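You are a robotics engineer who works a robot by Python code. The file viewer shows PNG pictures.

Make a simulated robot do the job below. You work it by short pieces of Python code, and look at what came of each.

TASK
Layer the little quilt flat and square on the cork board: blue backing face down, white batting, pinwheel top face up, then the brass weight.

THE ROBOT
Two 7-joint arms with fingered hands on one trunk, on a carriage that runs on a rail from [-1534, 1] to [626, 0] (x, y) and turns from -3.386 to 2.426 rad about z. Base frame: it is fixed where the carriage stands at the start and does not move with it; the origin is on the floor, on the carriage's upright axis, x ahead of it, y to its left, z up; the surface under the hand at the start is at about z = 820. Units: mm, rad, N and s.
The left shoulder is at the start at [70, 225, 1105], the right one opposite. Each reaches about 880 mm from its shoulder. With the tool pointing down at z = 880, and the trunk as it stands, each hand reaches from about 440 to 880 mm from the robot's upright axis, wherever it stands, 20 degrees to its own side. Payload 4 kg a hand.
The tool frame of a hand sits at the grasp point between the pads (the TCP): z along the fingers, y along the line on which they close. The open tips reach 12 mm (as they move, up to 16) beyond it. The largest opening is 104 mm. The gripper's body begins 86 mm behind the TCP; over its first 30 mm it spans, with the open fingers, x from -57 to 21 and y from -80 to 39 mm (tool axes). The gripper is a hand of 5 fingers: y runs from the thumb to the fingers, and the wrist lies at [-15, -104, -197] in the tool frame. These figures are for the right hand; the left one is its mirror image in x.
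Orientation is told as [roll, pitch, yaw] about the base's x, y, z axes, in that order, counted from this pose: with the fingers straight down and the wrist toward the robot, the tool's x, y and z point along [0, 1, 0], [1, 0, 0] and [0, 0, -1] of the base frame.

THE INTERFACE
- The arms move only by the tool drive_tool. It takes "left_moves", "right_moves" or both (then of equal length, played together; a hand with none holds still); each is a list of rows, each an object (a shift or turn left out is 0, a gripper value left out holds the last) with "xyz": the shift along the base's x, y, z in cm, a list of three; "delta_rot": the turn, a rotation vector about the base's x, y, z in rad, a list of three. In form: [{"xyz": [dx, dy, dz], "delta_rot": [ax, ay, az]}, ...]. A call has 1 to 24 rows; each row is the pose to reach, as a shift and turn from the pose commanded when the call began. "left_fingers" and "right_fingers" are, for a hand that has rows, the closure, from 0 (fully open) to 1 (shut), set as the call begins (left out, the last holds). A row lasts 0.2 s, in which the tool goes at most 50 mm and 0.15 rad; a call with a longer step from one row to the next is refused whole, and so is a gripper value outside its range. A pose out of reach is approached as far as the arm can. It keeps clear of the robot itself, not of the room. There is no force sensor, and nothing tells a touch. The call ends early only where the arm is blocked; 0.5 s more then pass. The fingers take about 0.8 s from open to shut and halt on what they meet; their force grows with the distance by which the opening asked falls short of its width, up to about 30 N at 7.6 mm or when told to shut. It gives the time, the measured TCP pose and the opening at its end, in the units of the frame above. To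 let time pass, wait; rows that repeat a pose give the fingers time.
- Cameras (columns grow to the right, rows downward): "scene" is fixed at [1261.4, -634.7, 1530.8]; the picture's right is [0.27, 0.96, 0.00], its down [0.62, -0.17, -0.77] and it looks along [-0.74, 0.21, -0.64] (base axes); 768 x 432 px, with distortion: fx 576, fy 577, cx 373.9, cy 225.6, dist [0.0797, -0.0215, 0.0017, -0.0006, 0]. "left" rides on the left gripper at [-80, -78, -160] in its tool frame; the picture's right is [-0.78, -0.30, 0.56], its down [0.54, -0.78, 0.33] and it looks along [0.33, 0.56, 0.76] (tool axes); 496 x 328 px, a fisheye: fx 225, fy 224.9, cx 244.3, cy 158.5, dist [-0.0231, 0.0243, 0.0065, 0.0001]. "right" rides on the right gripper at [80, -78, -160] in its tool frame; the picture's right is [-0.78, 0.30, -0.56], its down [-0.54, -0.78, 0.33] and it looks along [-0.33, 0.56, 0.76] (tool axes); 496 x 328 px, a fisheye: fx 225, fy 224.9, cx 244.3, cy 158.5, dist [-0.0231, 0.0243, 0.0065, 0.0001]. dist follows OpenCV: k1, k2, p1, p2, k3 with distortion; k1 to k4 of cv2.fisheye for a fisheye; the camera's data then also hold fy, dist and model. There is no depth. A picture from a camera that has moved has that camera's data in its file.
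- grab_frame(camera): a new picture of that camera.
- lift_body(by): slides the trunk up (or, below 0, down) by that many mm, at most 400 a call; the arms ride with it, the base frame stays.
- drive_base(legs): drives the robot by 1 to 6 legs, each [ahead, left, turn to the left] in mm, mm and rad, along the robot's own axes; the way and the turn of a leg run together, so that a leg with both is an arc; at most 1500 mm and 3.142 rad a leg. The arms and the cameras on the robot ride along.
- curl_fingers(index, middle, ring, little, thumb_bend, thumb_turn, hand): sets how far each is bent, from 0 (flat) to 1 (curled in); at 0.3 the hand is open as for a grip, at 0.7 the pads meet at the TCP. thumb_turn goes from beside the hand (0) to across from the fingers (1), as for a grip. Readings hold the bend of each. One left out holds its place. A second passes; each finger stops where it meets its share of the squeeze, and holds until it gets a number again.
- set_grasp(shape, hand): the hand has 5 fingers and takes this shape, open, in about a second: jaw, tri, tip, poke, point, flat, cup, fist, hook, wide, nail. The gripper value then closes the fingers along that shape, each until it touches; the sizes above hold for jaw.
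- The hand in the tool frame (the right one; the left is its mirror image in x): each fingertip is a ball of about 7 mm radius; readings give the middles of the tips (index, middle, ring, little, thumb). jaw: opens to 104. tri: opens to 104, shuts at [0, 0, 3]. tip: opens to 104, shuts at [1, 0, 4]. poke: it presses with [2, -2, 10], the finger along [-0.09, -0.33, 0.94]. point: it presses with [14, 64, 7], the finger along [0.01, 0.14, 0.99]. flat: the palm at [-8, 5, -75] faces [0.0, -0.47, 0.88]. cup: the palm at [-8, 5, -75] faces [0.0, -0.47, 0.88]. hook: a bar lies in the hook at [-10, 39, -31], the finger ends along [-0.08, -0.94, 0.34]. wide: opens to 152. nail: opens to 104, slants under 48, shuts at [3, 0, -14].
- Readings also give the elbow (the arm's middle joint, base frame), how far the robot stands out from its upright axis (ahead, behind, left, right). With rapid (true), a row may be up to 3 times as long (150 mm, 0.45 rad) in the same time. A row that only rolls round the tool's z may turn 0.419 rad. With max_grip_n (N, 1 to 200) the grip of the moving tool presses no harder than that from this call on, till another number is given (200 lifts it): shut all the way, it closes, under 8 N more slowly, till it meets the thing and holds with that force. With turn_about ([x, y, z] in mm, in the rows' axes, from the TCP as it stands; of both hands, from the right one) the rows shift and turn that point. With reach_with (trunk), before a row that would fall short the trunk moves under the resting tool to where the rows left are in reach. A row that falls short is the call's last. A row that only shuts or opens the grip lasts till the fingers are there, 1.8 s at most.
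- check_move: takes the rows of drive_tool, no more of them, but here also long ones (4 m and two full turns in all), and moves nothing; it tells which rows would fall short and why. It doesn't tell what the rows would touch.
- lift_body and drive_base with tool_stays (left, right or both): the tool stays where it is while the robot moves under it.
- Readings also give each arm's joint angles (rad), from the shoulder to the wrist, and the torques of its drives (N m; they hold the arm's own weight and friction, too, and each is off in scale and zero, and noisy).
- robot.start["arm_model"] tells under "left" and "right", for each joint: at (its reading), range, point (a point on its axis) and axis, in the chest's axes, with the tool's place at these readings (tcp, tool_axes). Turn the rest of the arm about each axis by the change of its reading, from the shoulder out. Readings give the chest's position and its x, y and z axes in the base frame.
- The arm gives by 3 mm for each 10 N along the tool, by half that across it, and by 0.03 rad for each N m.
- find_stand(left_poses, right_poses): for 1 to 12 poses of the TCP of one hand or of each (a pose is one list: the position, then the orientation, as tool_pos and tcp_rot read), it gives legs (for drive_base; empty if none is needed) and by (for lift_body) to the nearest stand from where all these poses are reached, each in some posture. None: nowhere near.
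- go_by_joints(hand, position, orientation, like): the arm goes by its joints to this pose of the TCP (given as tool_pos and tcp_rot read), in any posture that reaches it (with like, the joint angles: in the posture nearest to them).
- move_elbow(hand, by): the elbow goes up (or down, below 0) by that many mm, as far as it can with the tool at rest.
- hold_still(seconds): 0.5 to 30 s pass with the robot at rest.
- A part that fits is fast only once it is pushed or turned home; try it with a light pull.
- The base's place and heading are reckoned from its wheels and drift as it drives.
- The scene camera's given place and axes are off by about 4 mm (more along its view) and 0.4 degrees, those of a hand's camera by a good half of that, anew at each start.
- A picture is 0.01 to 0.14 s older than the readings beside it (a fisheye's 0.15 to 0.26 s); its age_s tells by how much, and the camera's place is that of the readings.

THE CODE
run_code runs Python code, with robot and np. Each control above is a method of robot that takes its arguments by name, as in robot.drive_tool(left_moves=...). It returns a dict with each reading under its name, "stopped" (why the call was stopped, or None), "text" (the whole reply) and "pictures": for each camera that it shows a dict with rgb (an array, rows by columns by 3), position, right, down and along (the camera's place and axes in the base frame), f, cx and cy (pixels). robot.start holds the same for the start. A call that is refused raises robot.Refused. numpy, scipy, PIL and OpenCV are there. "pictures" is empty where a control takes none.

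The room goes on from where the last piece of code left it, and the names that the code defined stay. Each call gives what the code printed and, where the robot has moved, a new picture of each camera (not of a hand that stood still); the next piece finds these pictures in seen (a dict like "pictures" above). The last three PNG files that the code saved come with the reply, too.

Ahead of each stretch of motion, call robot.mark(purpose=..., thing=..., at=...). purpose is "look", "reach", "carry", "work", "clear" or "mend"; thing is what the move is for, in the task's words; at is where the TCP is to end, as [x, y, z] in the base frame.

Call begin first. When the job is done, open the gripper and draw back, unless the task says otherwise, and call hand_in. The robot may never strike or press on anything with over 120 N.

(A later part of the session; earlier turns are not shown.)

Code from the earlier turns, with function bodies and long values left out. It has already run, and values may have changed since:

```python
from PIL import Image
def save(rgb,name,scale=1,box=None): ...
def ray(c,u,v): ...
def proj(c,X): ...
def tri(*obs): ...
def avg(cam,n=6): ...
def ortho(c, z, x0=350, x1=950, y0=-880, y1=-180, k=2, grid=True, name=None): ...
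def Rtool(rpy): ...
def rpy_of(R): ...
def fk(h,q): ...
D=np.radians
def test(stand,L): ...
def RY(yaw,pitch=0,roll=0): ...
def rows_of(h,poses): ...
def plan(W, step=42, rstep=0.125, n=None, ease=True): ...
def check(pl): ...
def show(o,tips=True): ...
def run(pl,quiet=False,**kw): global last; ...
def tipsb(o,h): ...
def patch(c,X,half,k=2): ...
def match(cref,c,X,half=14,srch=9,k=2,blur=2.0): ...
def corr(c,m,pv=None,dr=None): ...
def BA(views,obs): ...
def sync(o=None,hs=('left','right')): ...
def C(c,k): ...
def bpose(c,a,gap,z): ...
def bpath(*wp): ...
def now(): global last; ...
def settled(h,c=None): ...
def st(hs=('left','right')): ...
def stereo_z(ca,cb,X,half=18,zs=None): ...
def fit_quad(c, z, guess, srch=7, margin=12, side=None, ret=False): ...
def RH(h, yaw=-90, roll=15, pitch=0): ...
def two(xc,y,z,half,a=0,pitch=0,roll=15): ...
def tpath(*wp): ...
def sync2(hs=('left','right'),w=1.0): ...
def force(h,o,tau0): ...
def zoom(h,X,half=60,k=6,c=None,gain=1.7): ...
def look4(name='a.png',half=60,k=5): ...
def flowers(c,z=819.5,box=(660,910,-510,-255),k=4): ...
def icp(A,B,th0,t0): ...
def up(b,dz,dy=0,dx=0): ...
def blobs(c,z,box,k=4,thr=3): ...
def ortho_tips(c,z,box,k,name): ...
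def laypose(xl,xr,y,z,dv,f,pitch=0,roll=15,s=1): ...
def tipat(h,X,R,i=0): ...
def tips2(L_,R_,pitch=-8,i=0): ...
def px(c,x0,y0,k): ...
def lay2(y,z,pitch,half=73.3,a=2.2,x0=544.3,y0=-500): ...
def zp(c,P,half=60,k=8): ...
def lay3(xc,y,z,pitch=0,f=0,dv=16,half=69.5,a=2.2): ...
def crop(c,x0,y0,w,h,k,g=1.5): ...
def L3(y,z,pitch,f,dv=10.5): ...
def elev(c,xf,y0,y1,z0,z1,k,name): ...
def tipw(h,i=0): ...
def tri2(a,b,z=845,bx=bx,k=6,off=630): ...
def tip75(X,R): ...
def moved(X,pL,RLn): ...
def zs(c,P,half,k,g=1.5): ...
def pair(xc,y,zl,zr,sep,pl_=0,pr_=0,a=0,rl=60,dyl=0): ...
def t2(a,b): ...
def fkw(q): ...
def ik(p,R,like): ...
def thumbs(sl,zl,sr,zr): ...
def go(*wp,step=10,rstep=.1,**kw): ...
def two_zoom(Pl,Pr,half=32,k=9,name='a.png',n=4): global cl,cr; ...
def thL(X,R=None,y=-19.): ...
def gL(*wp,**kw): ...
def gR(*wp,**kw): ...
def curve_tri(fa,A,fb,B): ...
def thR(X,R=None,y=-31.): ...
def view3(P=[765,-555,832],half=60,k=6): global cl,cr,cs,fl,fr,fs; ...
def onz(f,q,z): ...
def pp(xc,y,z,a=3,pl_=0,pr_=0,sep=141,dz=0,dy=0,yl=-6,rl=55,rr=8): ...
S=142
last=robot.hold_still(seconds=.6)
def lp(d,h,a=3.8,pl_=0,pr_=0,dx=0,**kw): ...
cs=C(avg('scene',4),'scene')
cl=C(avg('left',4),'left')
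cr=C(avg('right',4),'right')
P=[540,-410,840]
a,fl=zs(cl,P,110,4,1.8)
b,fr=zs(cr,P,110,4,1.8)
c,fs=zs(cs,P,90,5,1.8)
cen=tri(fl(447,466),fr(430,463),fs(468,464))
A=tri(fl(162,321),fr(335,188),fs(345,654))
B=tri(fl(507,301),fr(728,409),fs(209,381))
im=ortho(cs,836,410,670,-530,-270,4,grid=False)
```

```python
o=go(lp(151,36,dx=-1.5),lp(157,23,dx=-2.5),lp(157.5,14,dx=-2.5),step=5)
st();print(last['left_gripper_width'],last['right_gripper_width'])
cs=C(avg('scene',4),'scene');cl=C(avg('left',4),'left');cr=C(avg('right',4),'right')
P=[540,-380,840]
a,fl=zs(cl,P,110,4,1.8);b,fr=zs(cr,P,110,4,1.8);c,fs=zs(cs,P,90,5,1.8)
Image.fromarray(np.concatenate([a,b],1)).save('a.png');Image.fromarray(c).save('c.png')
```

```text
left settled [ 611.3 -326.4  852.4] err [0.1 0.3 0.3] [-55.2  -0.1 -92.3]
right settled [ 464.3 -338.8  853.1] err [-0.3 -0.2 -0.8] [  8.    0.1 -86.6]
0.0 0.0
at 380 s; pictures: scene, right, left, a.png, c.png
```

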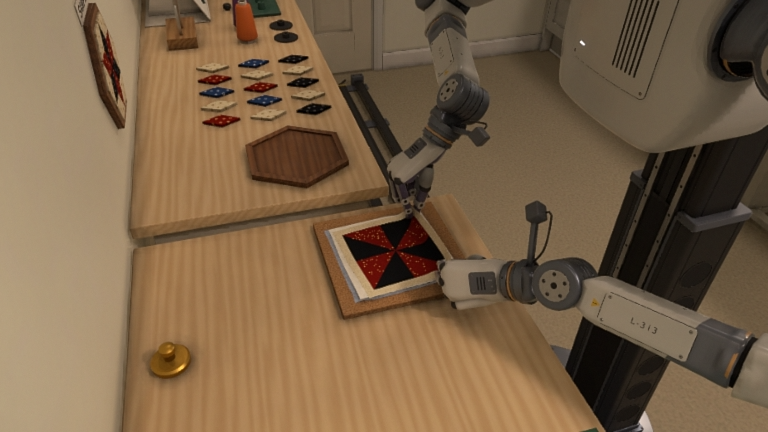

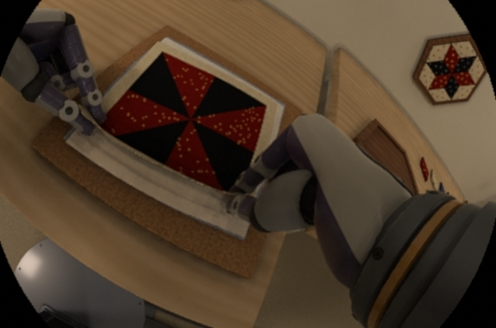

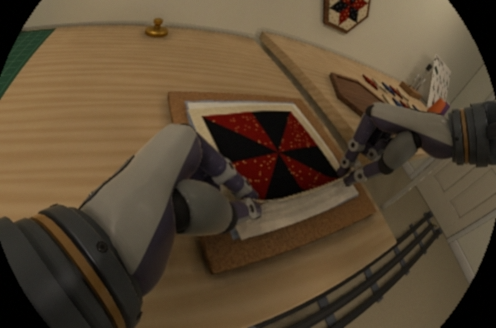

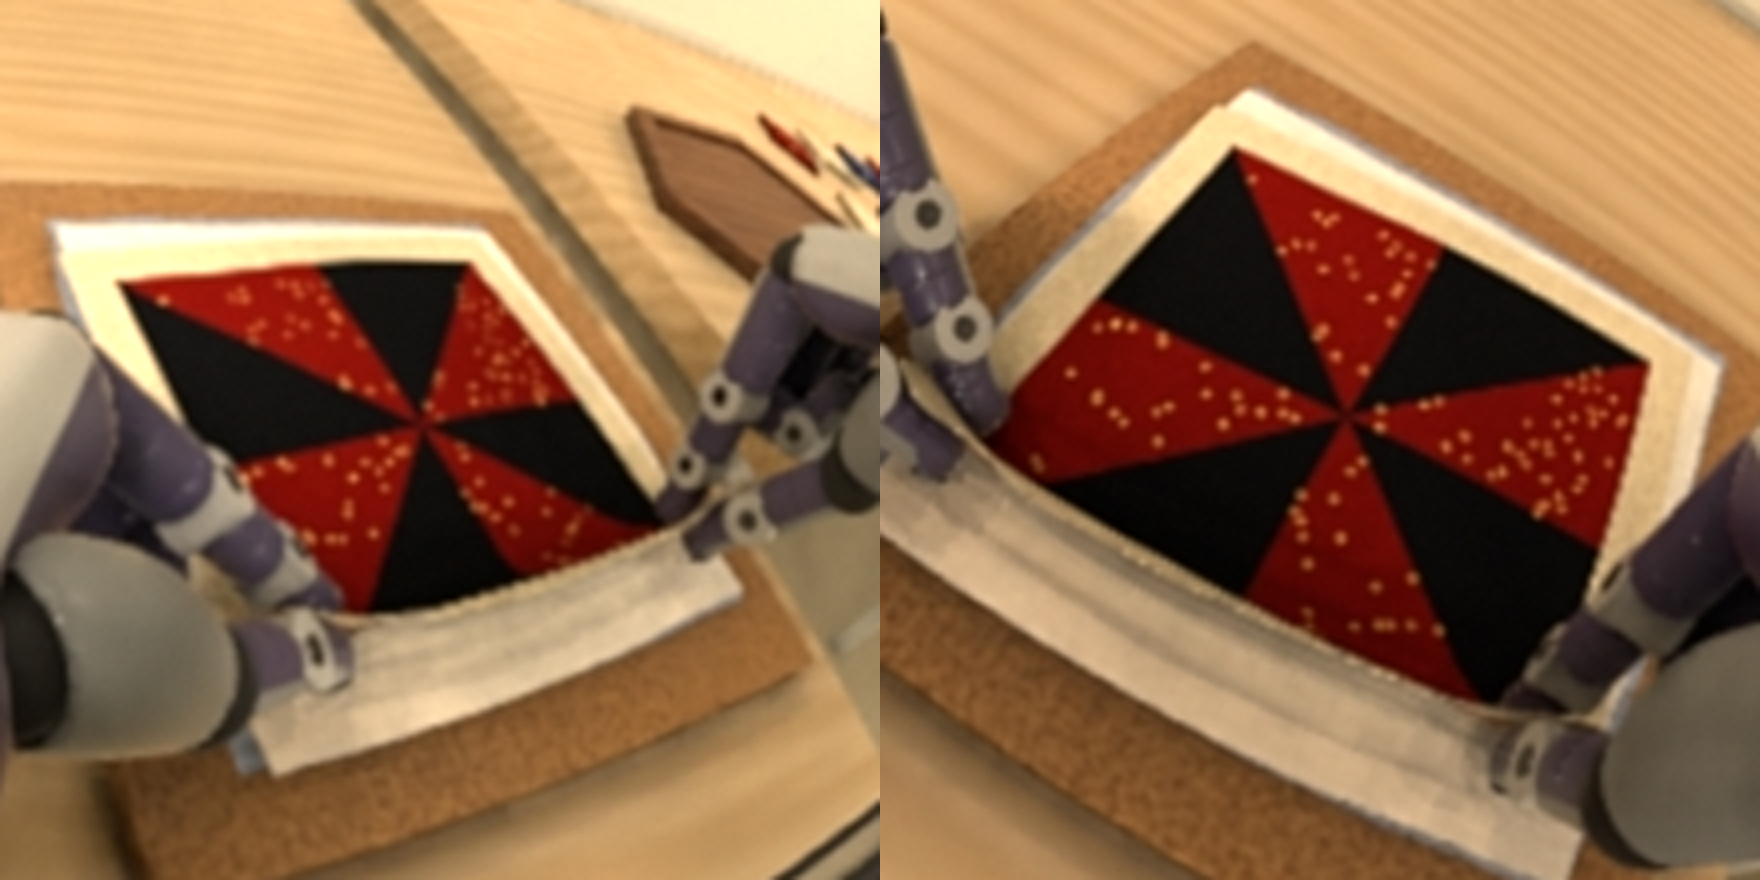

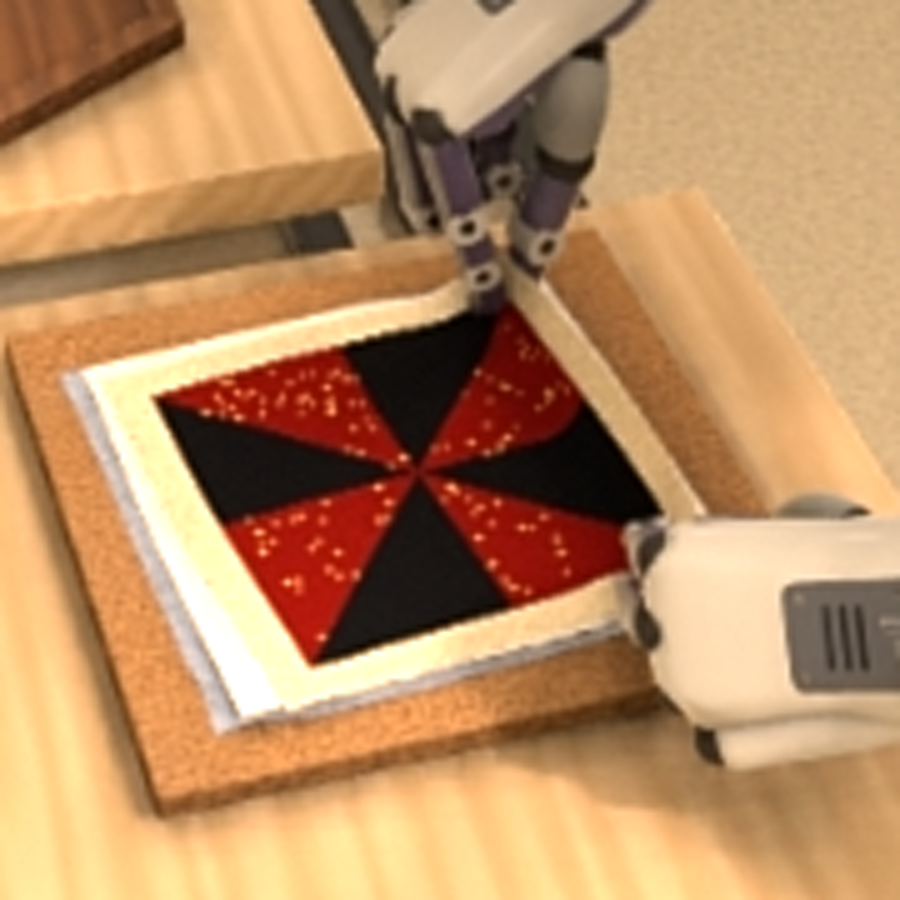

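```python
cen=tri(fl(421,425),fr(467,417),fs(419,472));print('centre',cen)
A=tri(fl(118,282),fr(355,146),fs(314,666));B=tri(fl(475,262),fr(770,362),fs(154,397));print(A,B,np.degrees(np.arctan2(A[0][1]-B[0][1],A[0][0]-B[0][0])))
im=ortho(cs,836,410,670,-530,-270,4,grid=False);Image.fromarray((im*1.5).clip(0,255).astype(np.uint8)).save('a.png')
im=ortho(cr,835,410,670,-530,-270,4,grid=False);Image.fromarray((im*1.7).clip(0,255).astype(np.uint8)).save('b.png')
```

```text
centre (array([ 539.5, -393.1,  834.2]), [1.3, 1.1, 0.8])
(array([ 621.6, -455.6,  835.7]), [1.8, 1.8, 1.2]) (array([ 473.4, -474.6,  834.9]), [3.0, 2.2, 2.0]) 7.305759533310823
at 380 s; pictures: a.png, b.png
```

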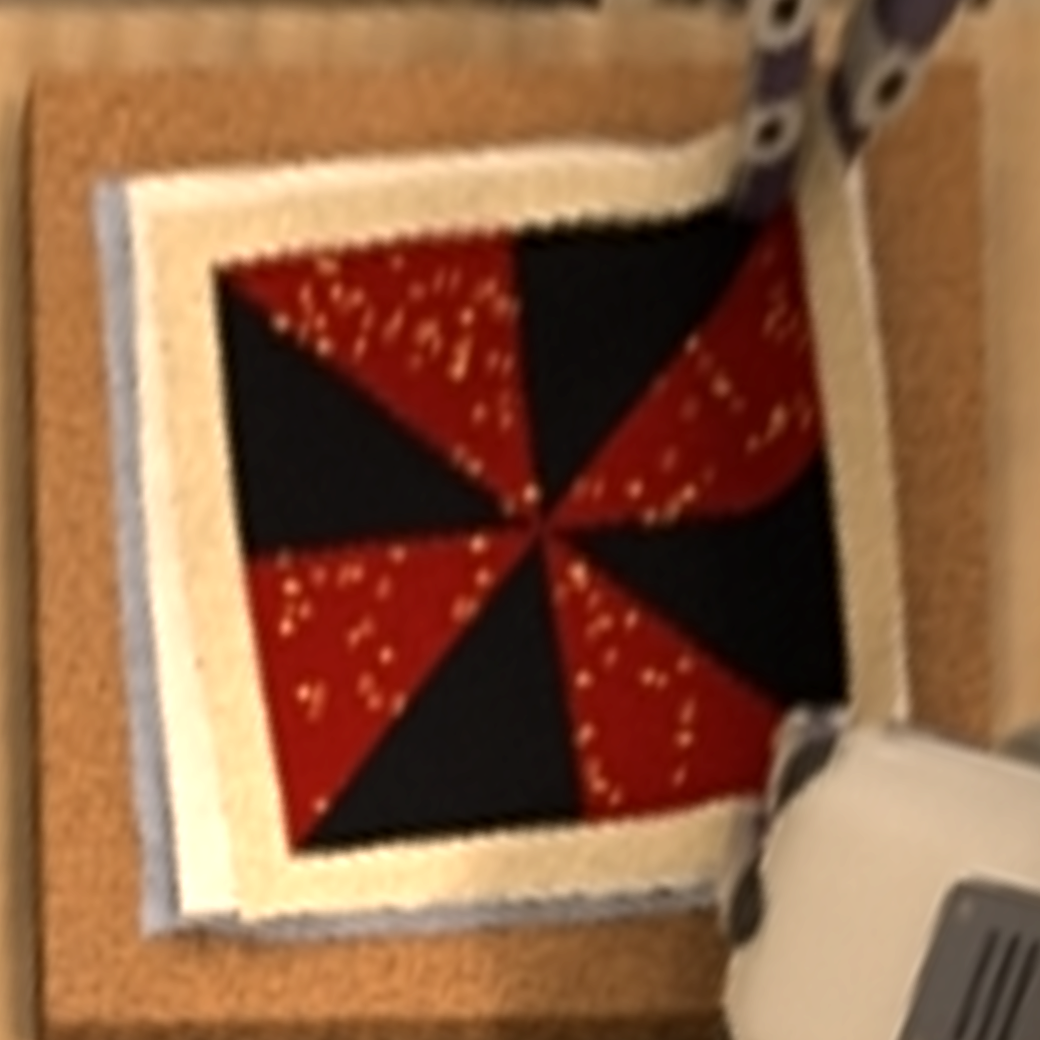

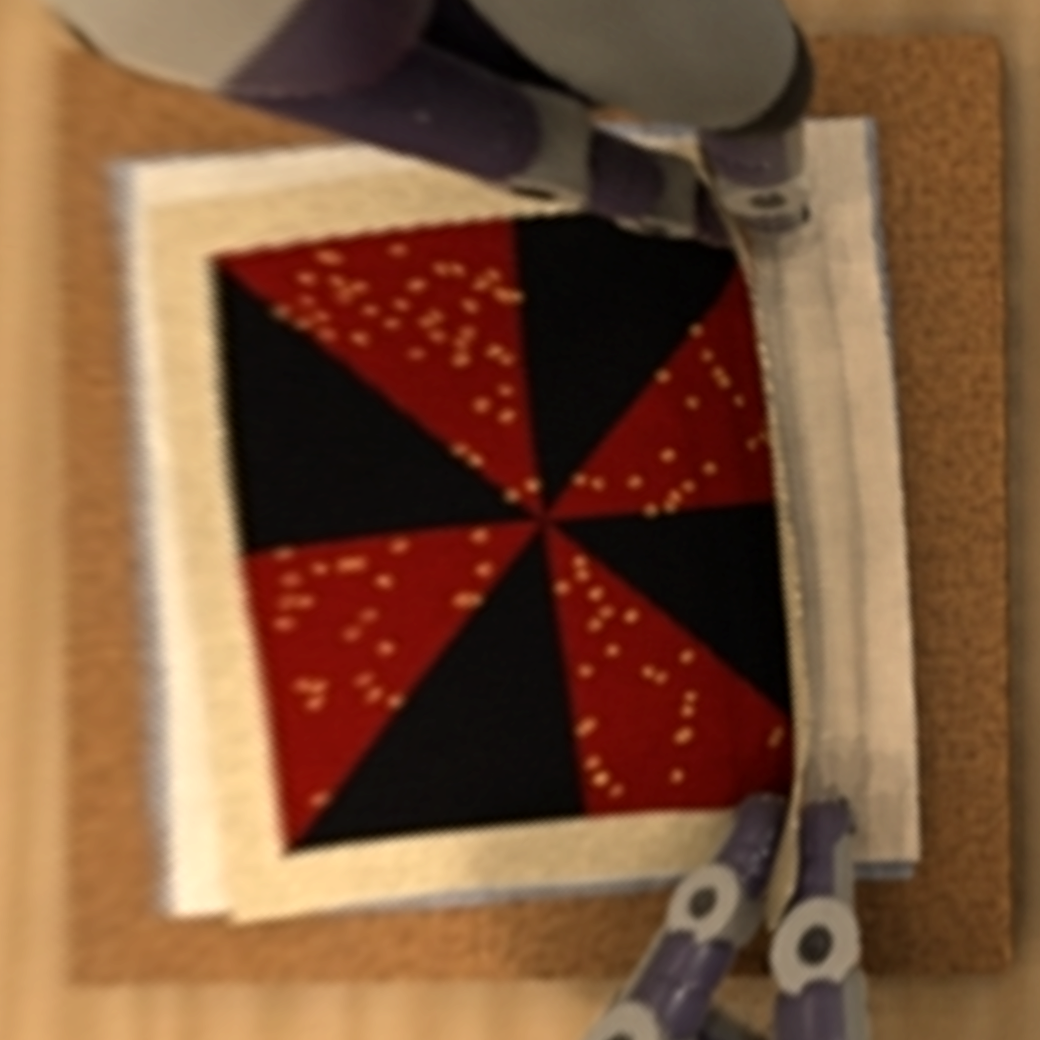

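```python
robot.mark(purpose='mend',thing='pinwheel top',at=[540,-339,849])
o=go(lp(158.5,12,3.6,15,20,dx=-2.5),lp(151,12,0.9,15,20,dx=0.4),step=3,rstep=.08)
st();print(last['left_gripper_width'],last['right_gripper_width'])
def top_view():
    global cs,cl,cr
    cs=C(avg('scene',4),'scene');cl=C(avg('left',4),'left');cr=C(avg('right',4),'right')
    a=(ortho(cs,835,410,670,-530,-270,3.5,grid=False)*1.5).clip(0,255).astype(np.uint8)
    b=(ortho(cr,835,410,670,-530,-270,3.5,grid=False)*1.7).clip(0,255).astype(np.uint8)
    Image.fromarray(np.concatenate([a,b],1)).save('a.png')
    Image.fromarray(zs(cs,[540,-380,840],90,5,1.8)[0]).save('b.png')
top_view()
```

```text
left settled [ 615.6 -335.8  851.3] err [0.9 0.8 1.5] [-55.2 -15.  -94.8]
right settled [ 468.3 -340.1  852.8] err [0.6 0.2 0.6] [  8.1 -19.8 -89.1]
0.0 0.0
at 384 s; pictures: scene, right, left, a.png, b.png
```

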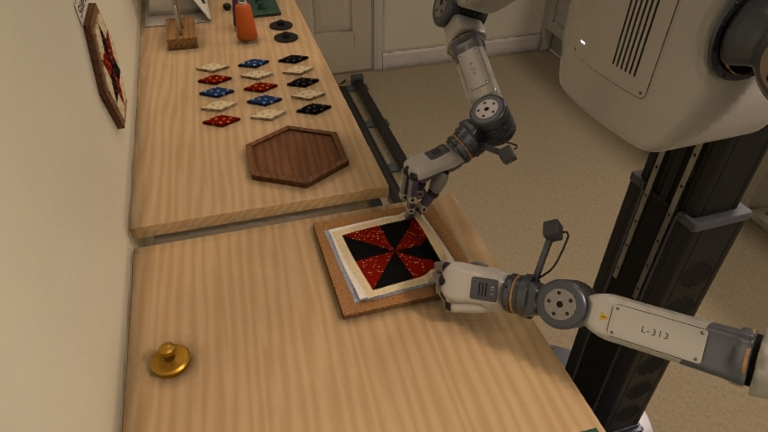

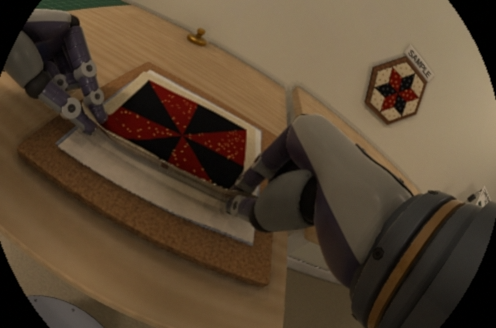

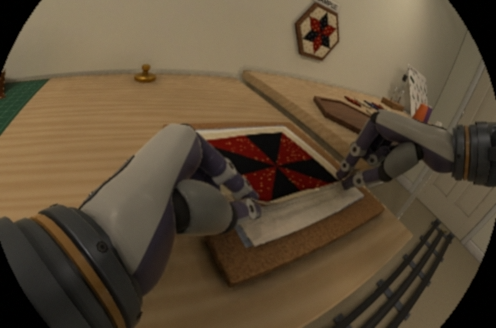

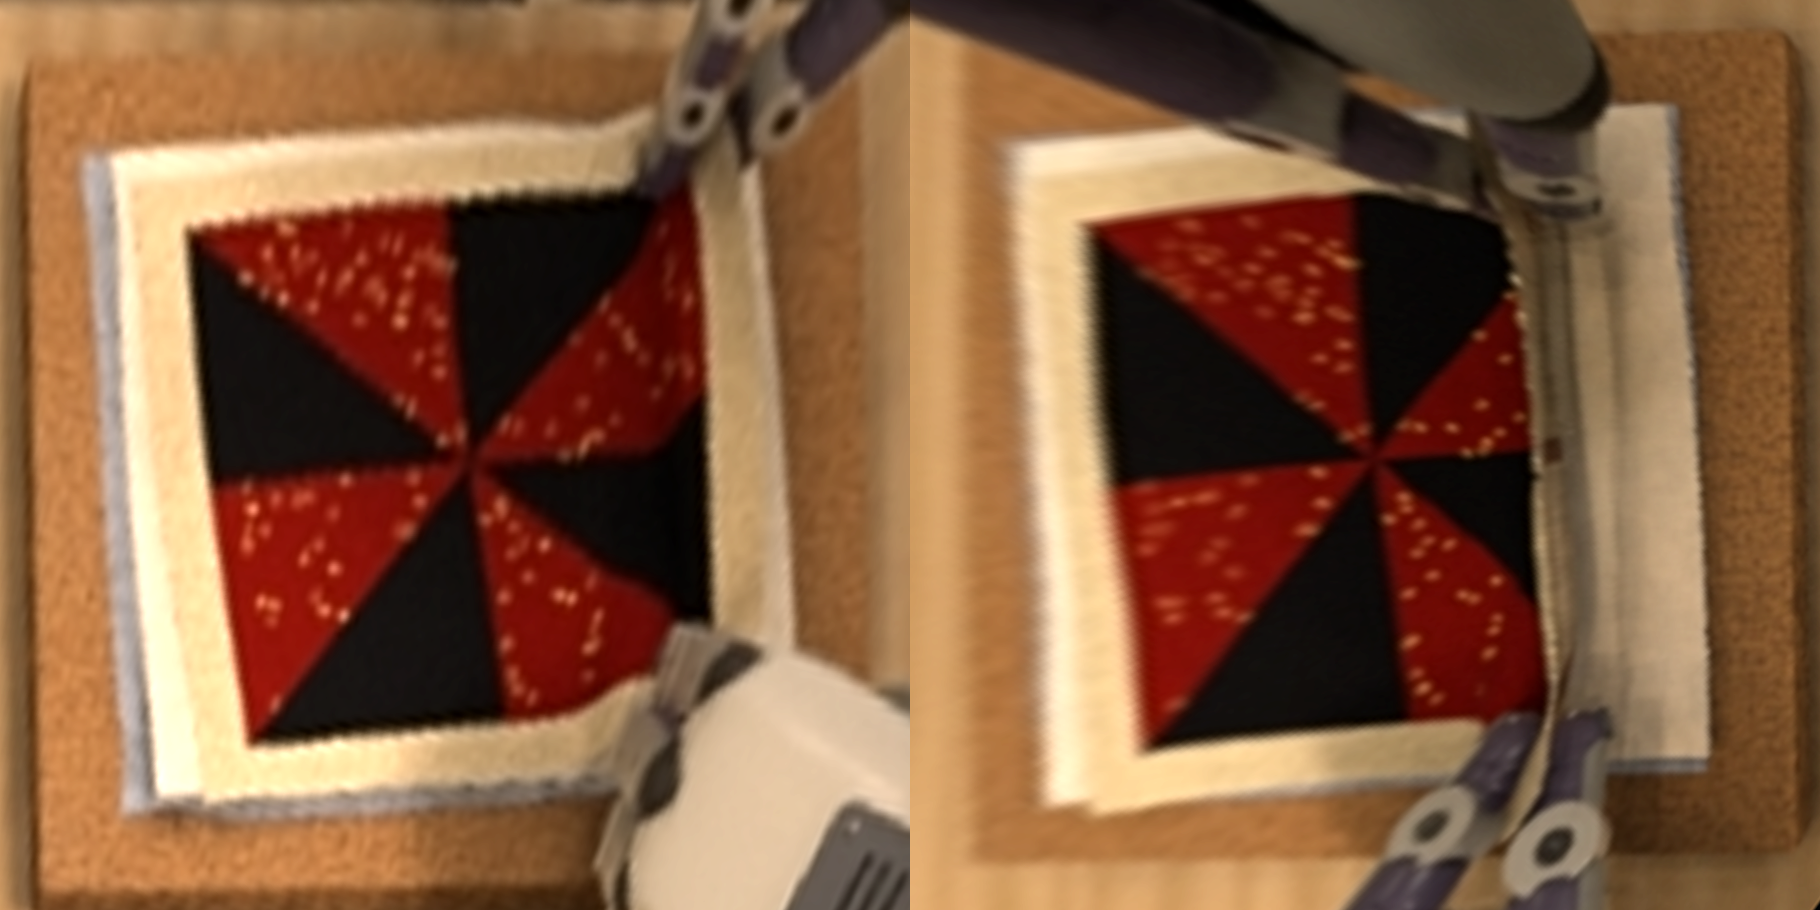

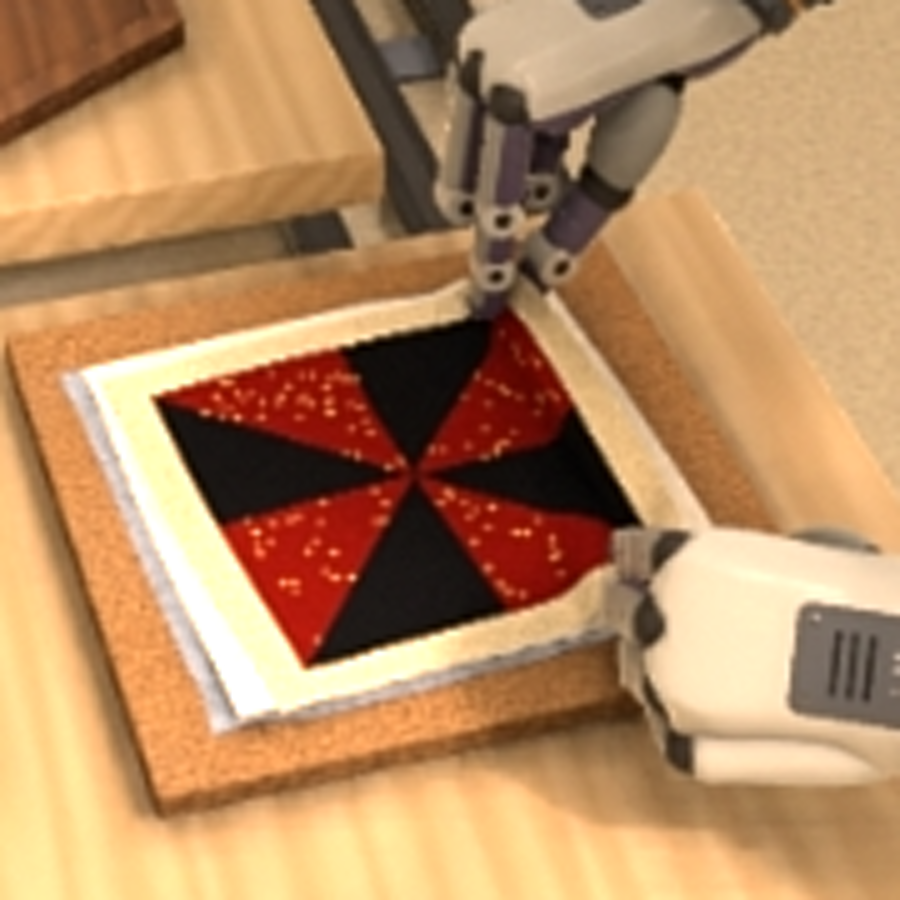

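```python
robot.mark(purpose='mend',thing='pinwheel top',at=[547,-493,1010])
o=go(lp(146,30,1.8,5,8),lp(128,52,2),lp(92,90,2),lp(60,122,2),lp(28,152,2,dx=-1),lp(6,170,1.8,dx=-2,dz=-2),lp(-3,175,1.8,dx=-2,dz=-3),step=14)
last=robot.hold_still(seconds=.6)
st();print(last['left_gripper_width'],last['right_gripper_width'])
cs=C(avg('scene',4),'scene');cl=C(avg('left',4),'left');cr=C(avg('right',4),'right')
P=[545,-490,925]
a,fl=zs(cl,P,100,5,2.0);b,fr=zs(cr,P,100,5,2.0);c,fs=zs(cs,P,90,5,1.8)
Image.fromarray(a).save('a.png');Image.fromarray(b).save('b.png');Image.fromarray(c).save('c.png')
```

```text
left settled [ 622.8 -489.5 1011.8] err [ 0.3 -0.   0.2] [-55.1  -0.2 -94. ]
right settled [ 475.8 -495.4 1015.2] err [ 0.2  0.9 -1.2] [  8.1   0.3 -88.2]
0.0 0.0
at 390 s; pictures: scene, right, left, a.png, b.png, c.png
```

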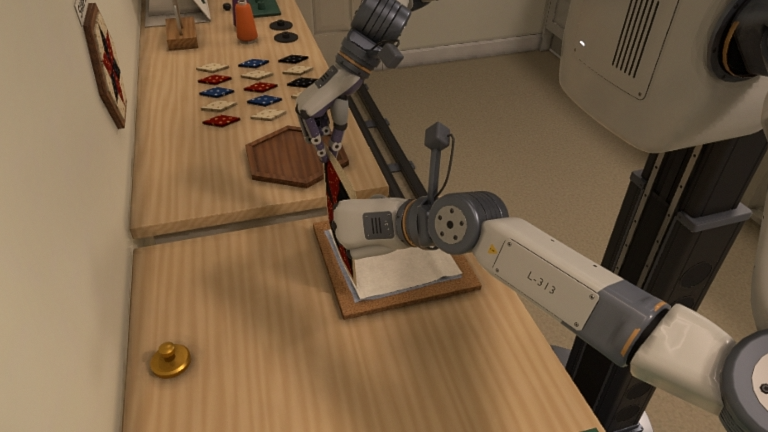

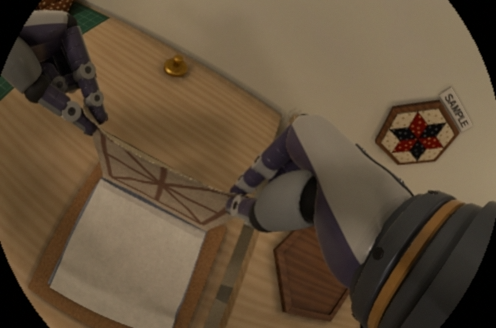

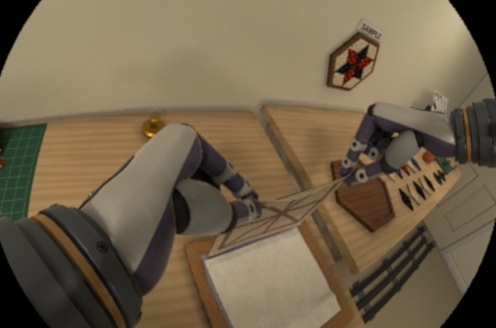

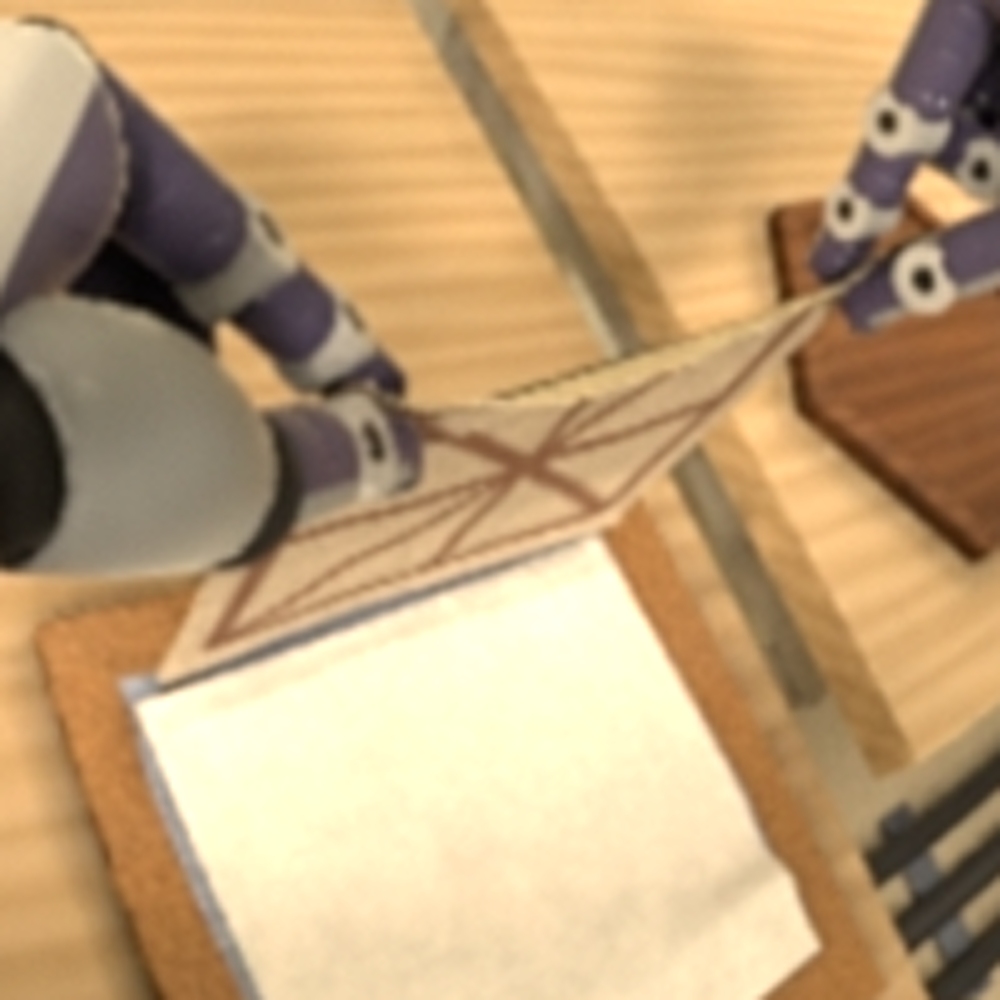

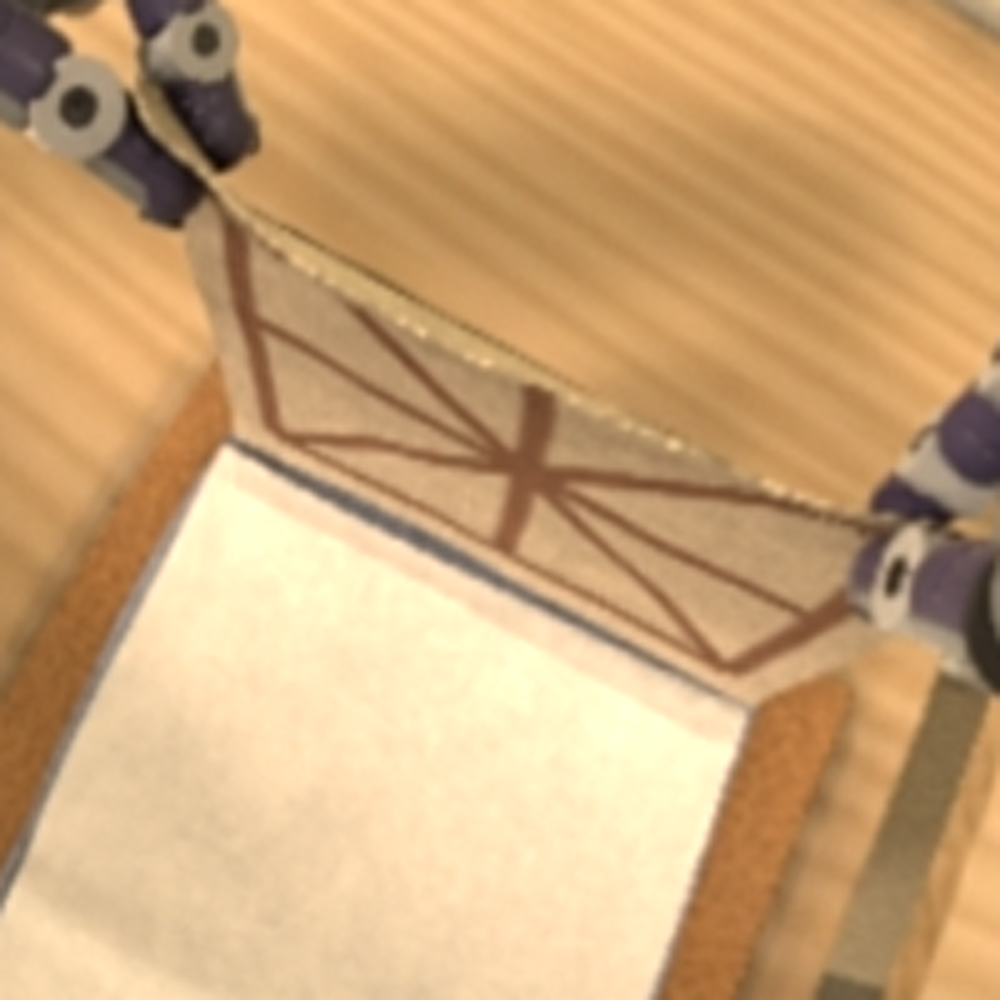

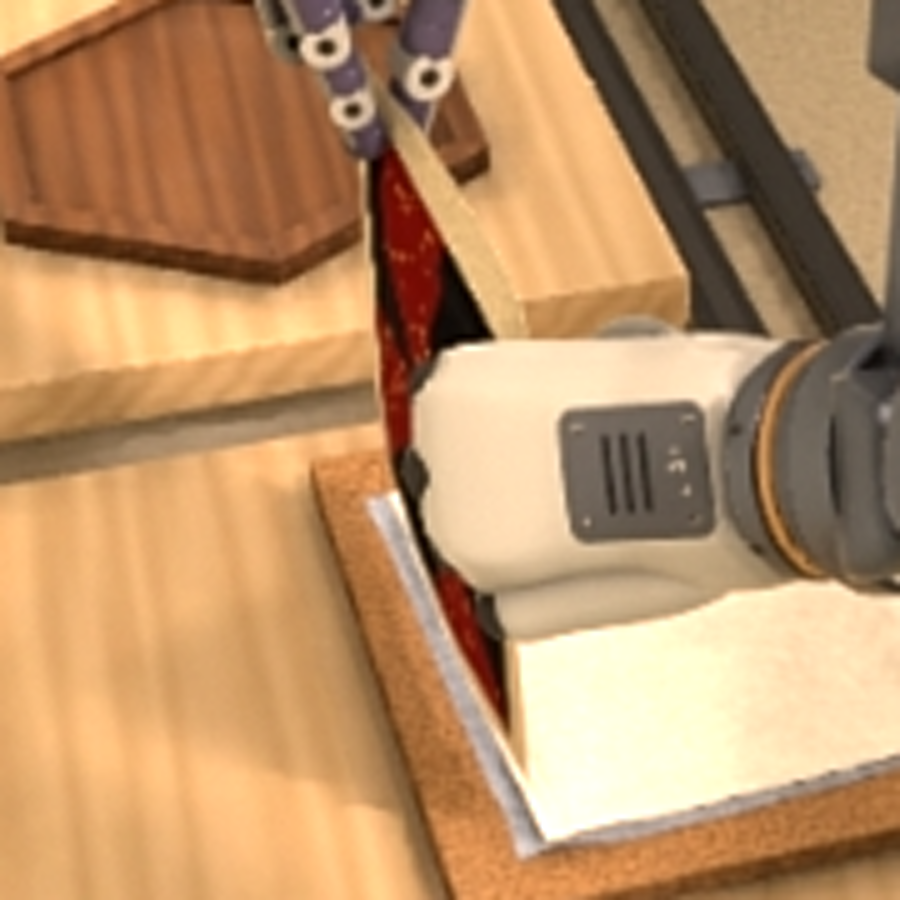

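```python
print('BL',tri(fl(155,688),fr(230,436)),tri(fl(155,688),fr(230,436),fs(528,782)),'seamBL',tri(fl(214,642),fr(278,433)))
print('BR',tri(fl(617,525),fr(752,708)),'seamBR',tri(fl(603,507),fr(732,669)))
print('centre',tri(fl(527,466),fr(525,470)))
print('white FL',tri(fl(135,706),fr(229,445),fs(547,840)),'FR',tri(fl(598,539),fr(748,714)))
```

```text
BL (array([ 632.7, -483.4,  853.4]), [0.1, 0.1]) (array([ 631.8, -484.8,  855.2]), [2.3, 1.8, 3.9]) seamBL (array([ 616.1, -488.9,  869.2]), [0.0, 0.0])
BR (array([ 454.1, -492.4,  851.8]), [0.3, 0.3]) seamBR (array([ 467.4, -497.1,  865.7]), [0.3, 0.3])
centre (array([ 543.9, -495.2,  939.9]), [0.7, 0.7])
white FL (array([ 636.6, -483.9,  834.9]), [1.1, 0.9, 0.4]) FR (array([ 450.4, -494.1,  833.3]), [0.4, 0.4])
at 390 s; pictures: none, as the robot has not moved
```

```python
robot.mark(purpose='carry',thing='pinwheel top',at=[539,-341,850])
o=go(lp(-3.5,163,2.3,dx=-3.2,dz=-3),lp(9,157,2.3,dx=-3.2,dz=-3),lp(25,146.5,2.1,dx=-3,dz=-2),lp(55,119,1.8,dx=-2.5,dz=-1),lp(85,89,1.5,dx=-2),lp(113,60,1.2,dx=-1.5),lp(135,37,1,dx=-1),lp(145,23,0.8,dx=-.7),step=11)
st();print(last['left_gripper_width'],last['right_gripper_width'])
top_view()
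def pin_pose(c,z=835):
    # centre and angle of the pinwheel from the far inner corners
    k=5;im=ortho(c,z,440,650,-510,-380,k,grid=False).astype(float)
    m=(im[...,1]<0.45*np.percentile(im[...,1],75))
    xs=np.arange(int((480-440)*k),int((610-440)*k));yy=[]
    for i in xs: yy.append(np.argmax(np.convolve(m[i],np.ones(15),'same')>7.5))
    X=440+(xs+.5)/k;Y=-510+np.array(yy)/k;p=np.polyfit(X,Y,1)
    ys=np.arange(int((-460+510)*k),int((-410+510)*k));x0=[];x1=[]
    for j in ys:
        w=np.where(np.convolve(m[:,j],np.ones(15),'same')>7.5)[0];x0.append(w[0]);x1.append(w[-1]+1)
    xm=440+(np.mean(x0)+np.mean(x1))/2/k;wd=(np.mean(x1)-np.mean(x0))/k;a=np.arctan(p[0])
    yf=np.polyval(p,xm);cy=yf+wd/2;return dict(cx=round(xm-(cy+435)*np.tan(a),1),cy=round(cy,1),ang=round(np.degrees(a),1),w=round(wd,1),far=round(yf,1))
for c in(cs,cl,cr):
    try:print(pin_pose(c))
    except Exception as e:print(e)
```

```text
left settled [ 613.3 -342.7  862.8] err [-0.8  0.4  1.7] [-55.    0.1 -95. ]
right settled [ 469.4 -346.7  864. ] err [2.4 0.7 1.2] [  8.1   0.1 -89.6]
0.0 0.0
{'cx': np.float64(538.7), 'cy': np.float64(-405.0), 'ang': np.float64(3.7), 'w': np.float64(148.5), 'far': np.float64(-479.3)}
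{'cx': np.float64(542.5), 'cy': np.float64(-397.3), 'ang': np.float64(3.9), 'w': np.float64(158.4), 'far': np.float64(-476.5)}
{'cx': np.float64(527.6), 'cy': np.float64(-396.6), 'ang': np.float64(3.7), 'w': np.float64(171.4), 'far': np.float64(-482.3)}
at 396 s; pictures: scene, right, left, a.png, b.png
```

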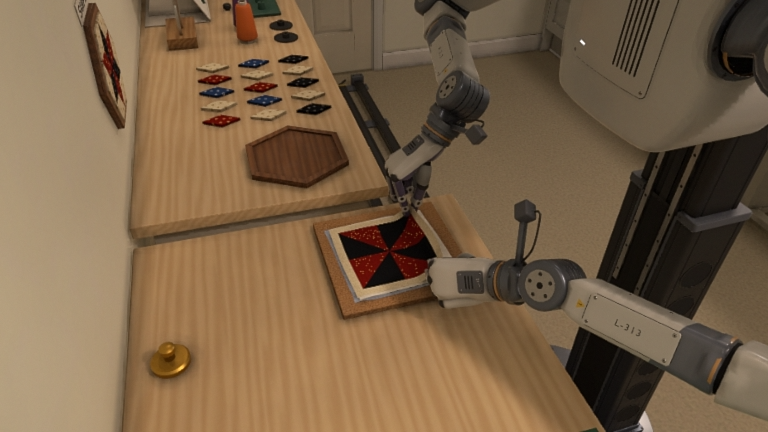

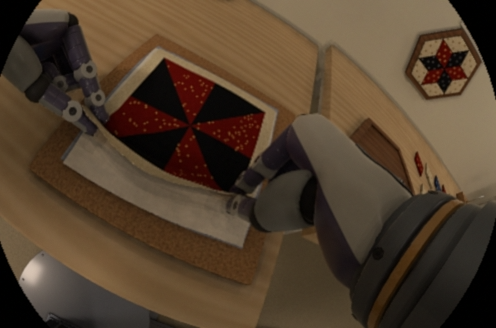

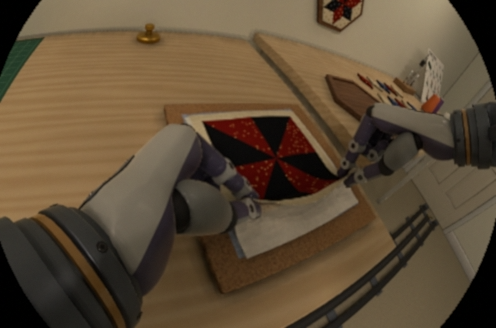

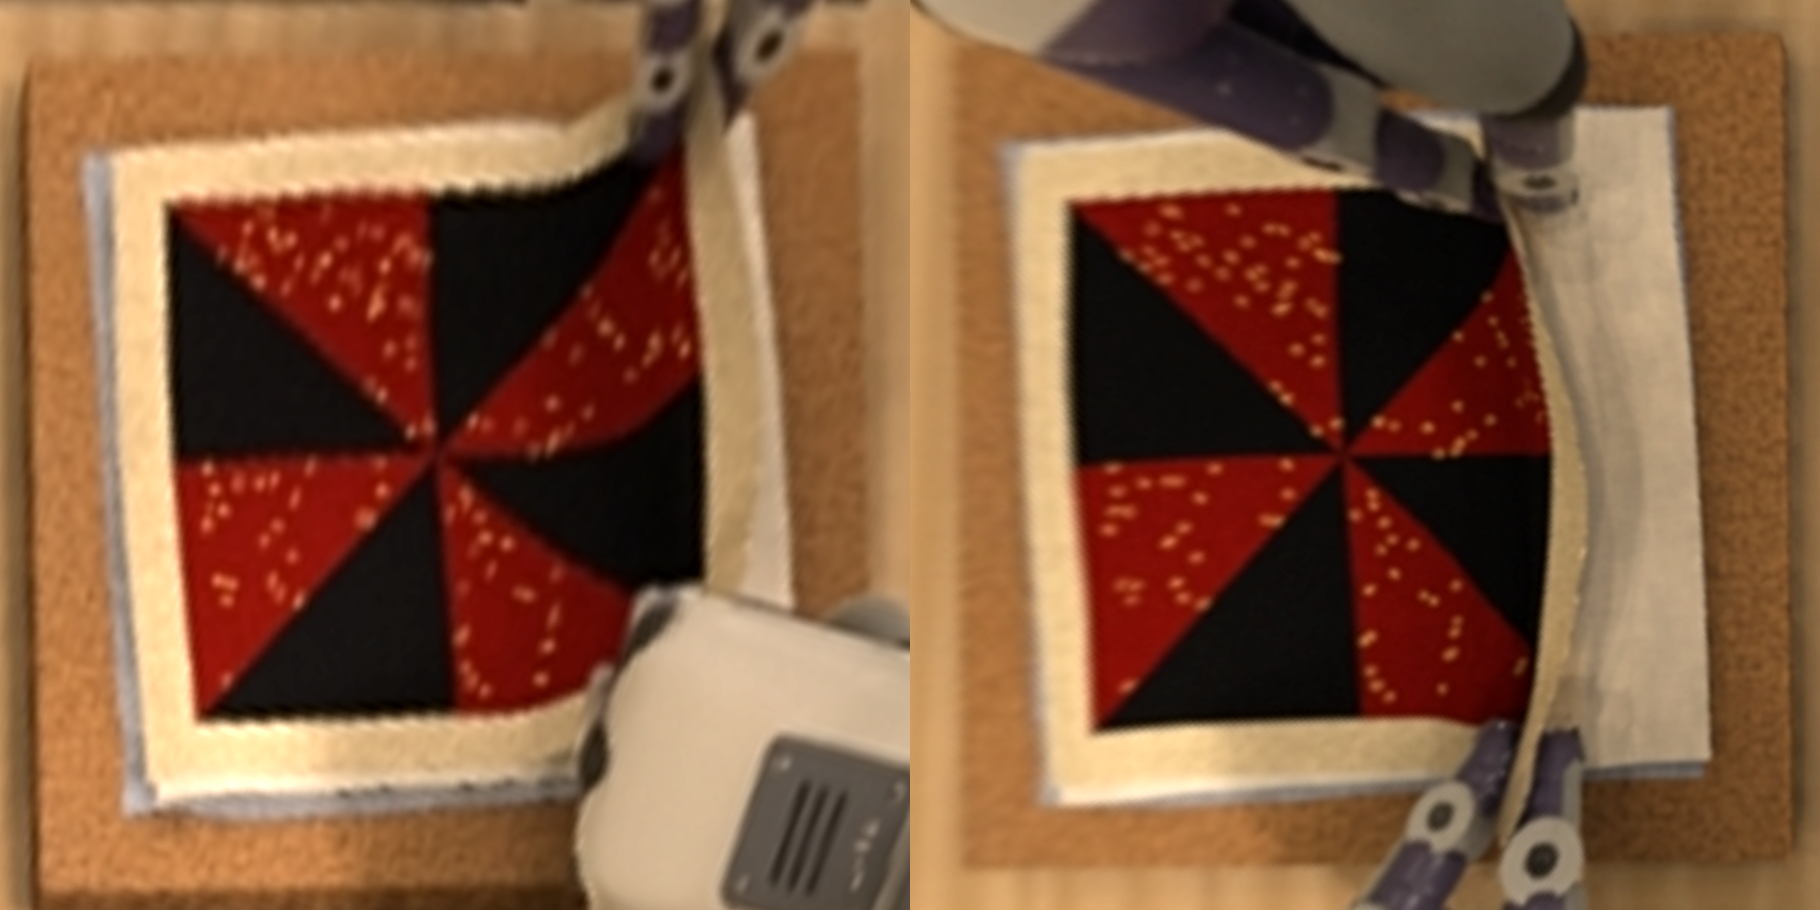

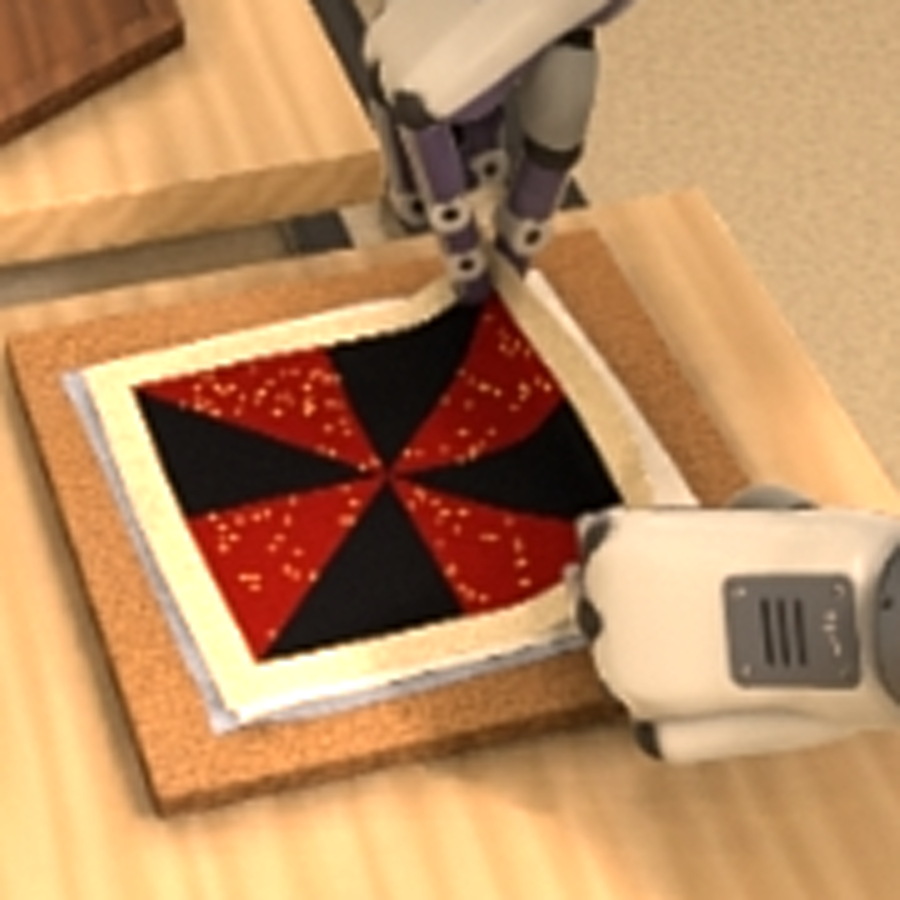

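```python
o=go(lp(149,17,0.8,4,5,dx=-1,sep=143),lp(151,14,0.8,10,12,dx=-1.3,sep=143.5),step=3,rstep=.07)
st();print(last['left_gripper_width'],last['right_gripper_width'])
top_view();print(pin_pose(cs))
```

```text
left settled [ 614.3 -336.8  852.5] err [0.5 0.1 0.6] [-54.8 -10.  -95.3]
right settled [ 466.2 -340.2  855.1] err [1.  0.5 0.9] [  8.2 -11.9 -89.4]
0.0 0.0
{'cx': np.float64(538.3), 'cy': np.float64(-404.0), 'ang': np.float64(4.2), 'w': np.float64(148.4), 'far': np.float64(-478.2)}
at 401 s; pictures: scene, right, left, a.png, b.png
```

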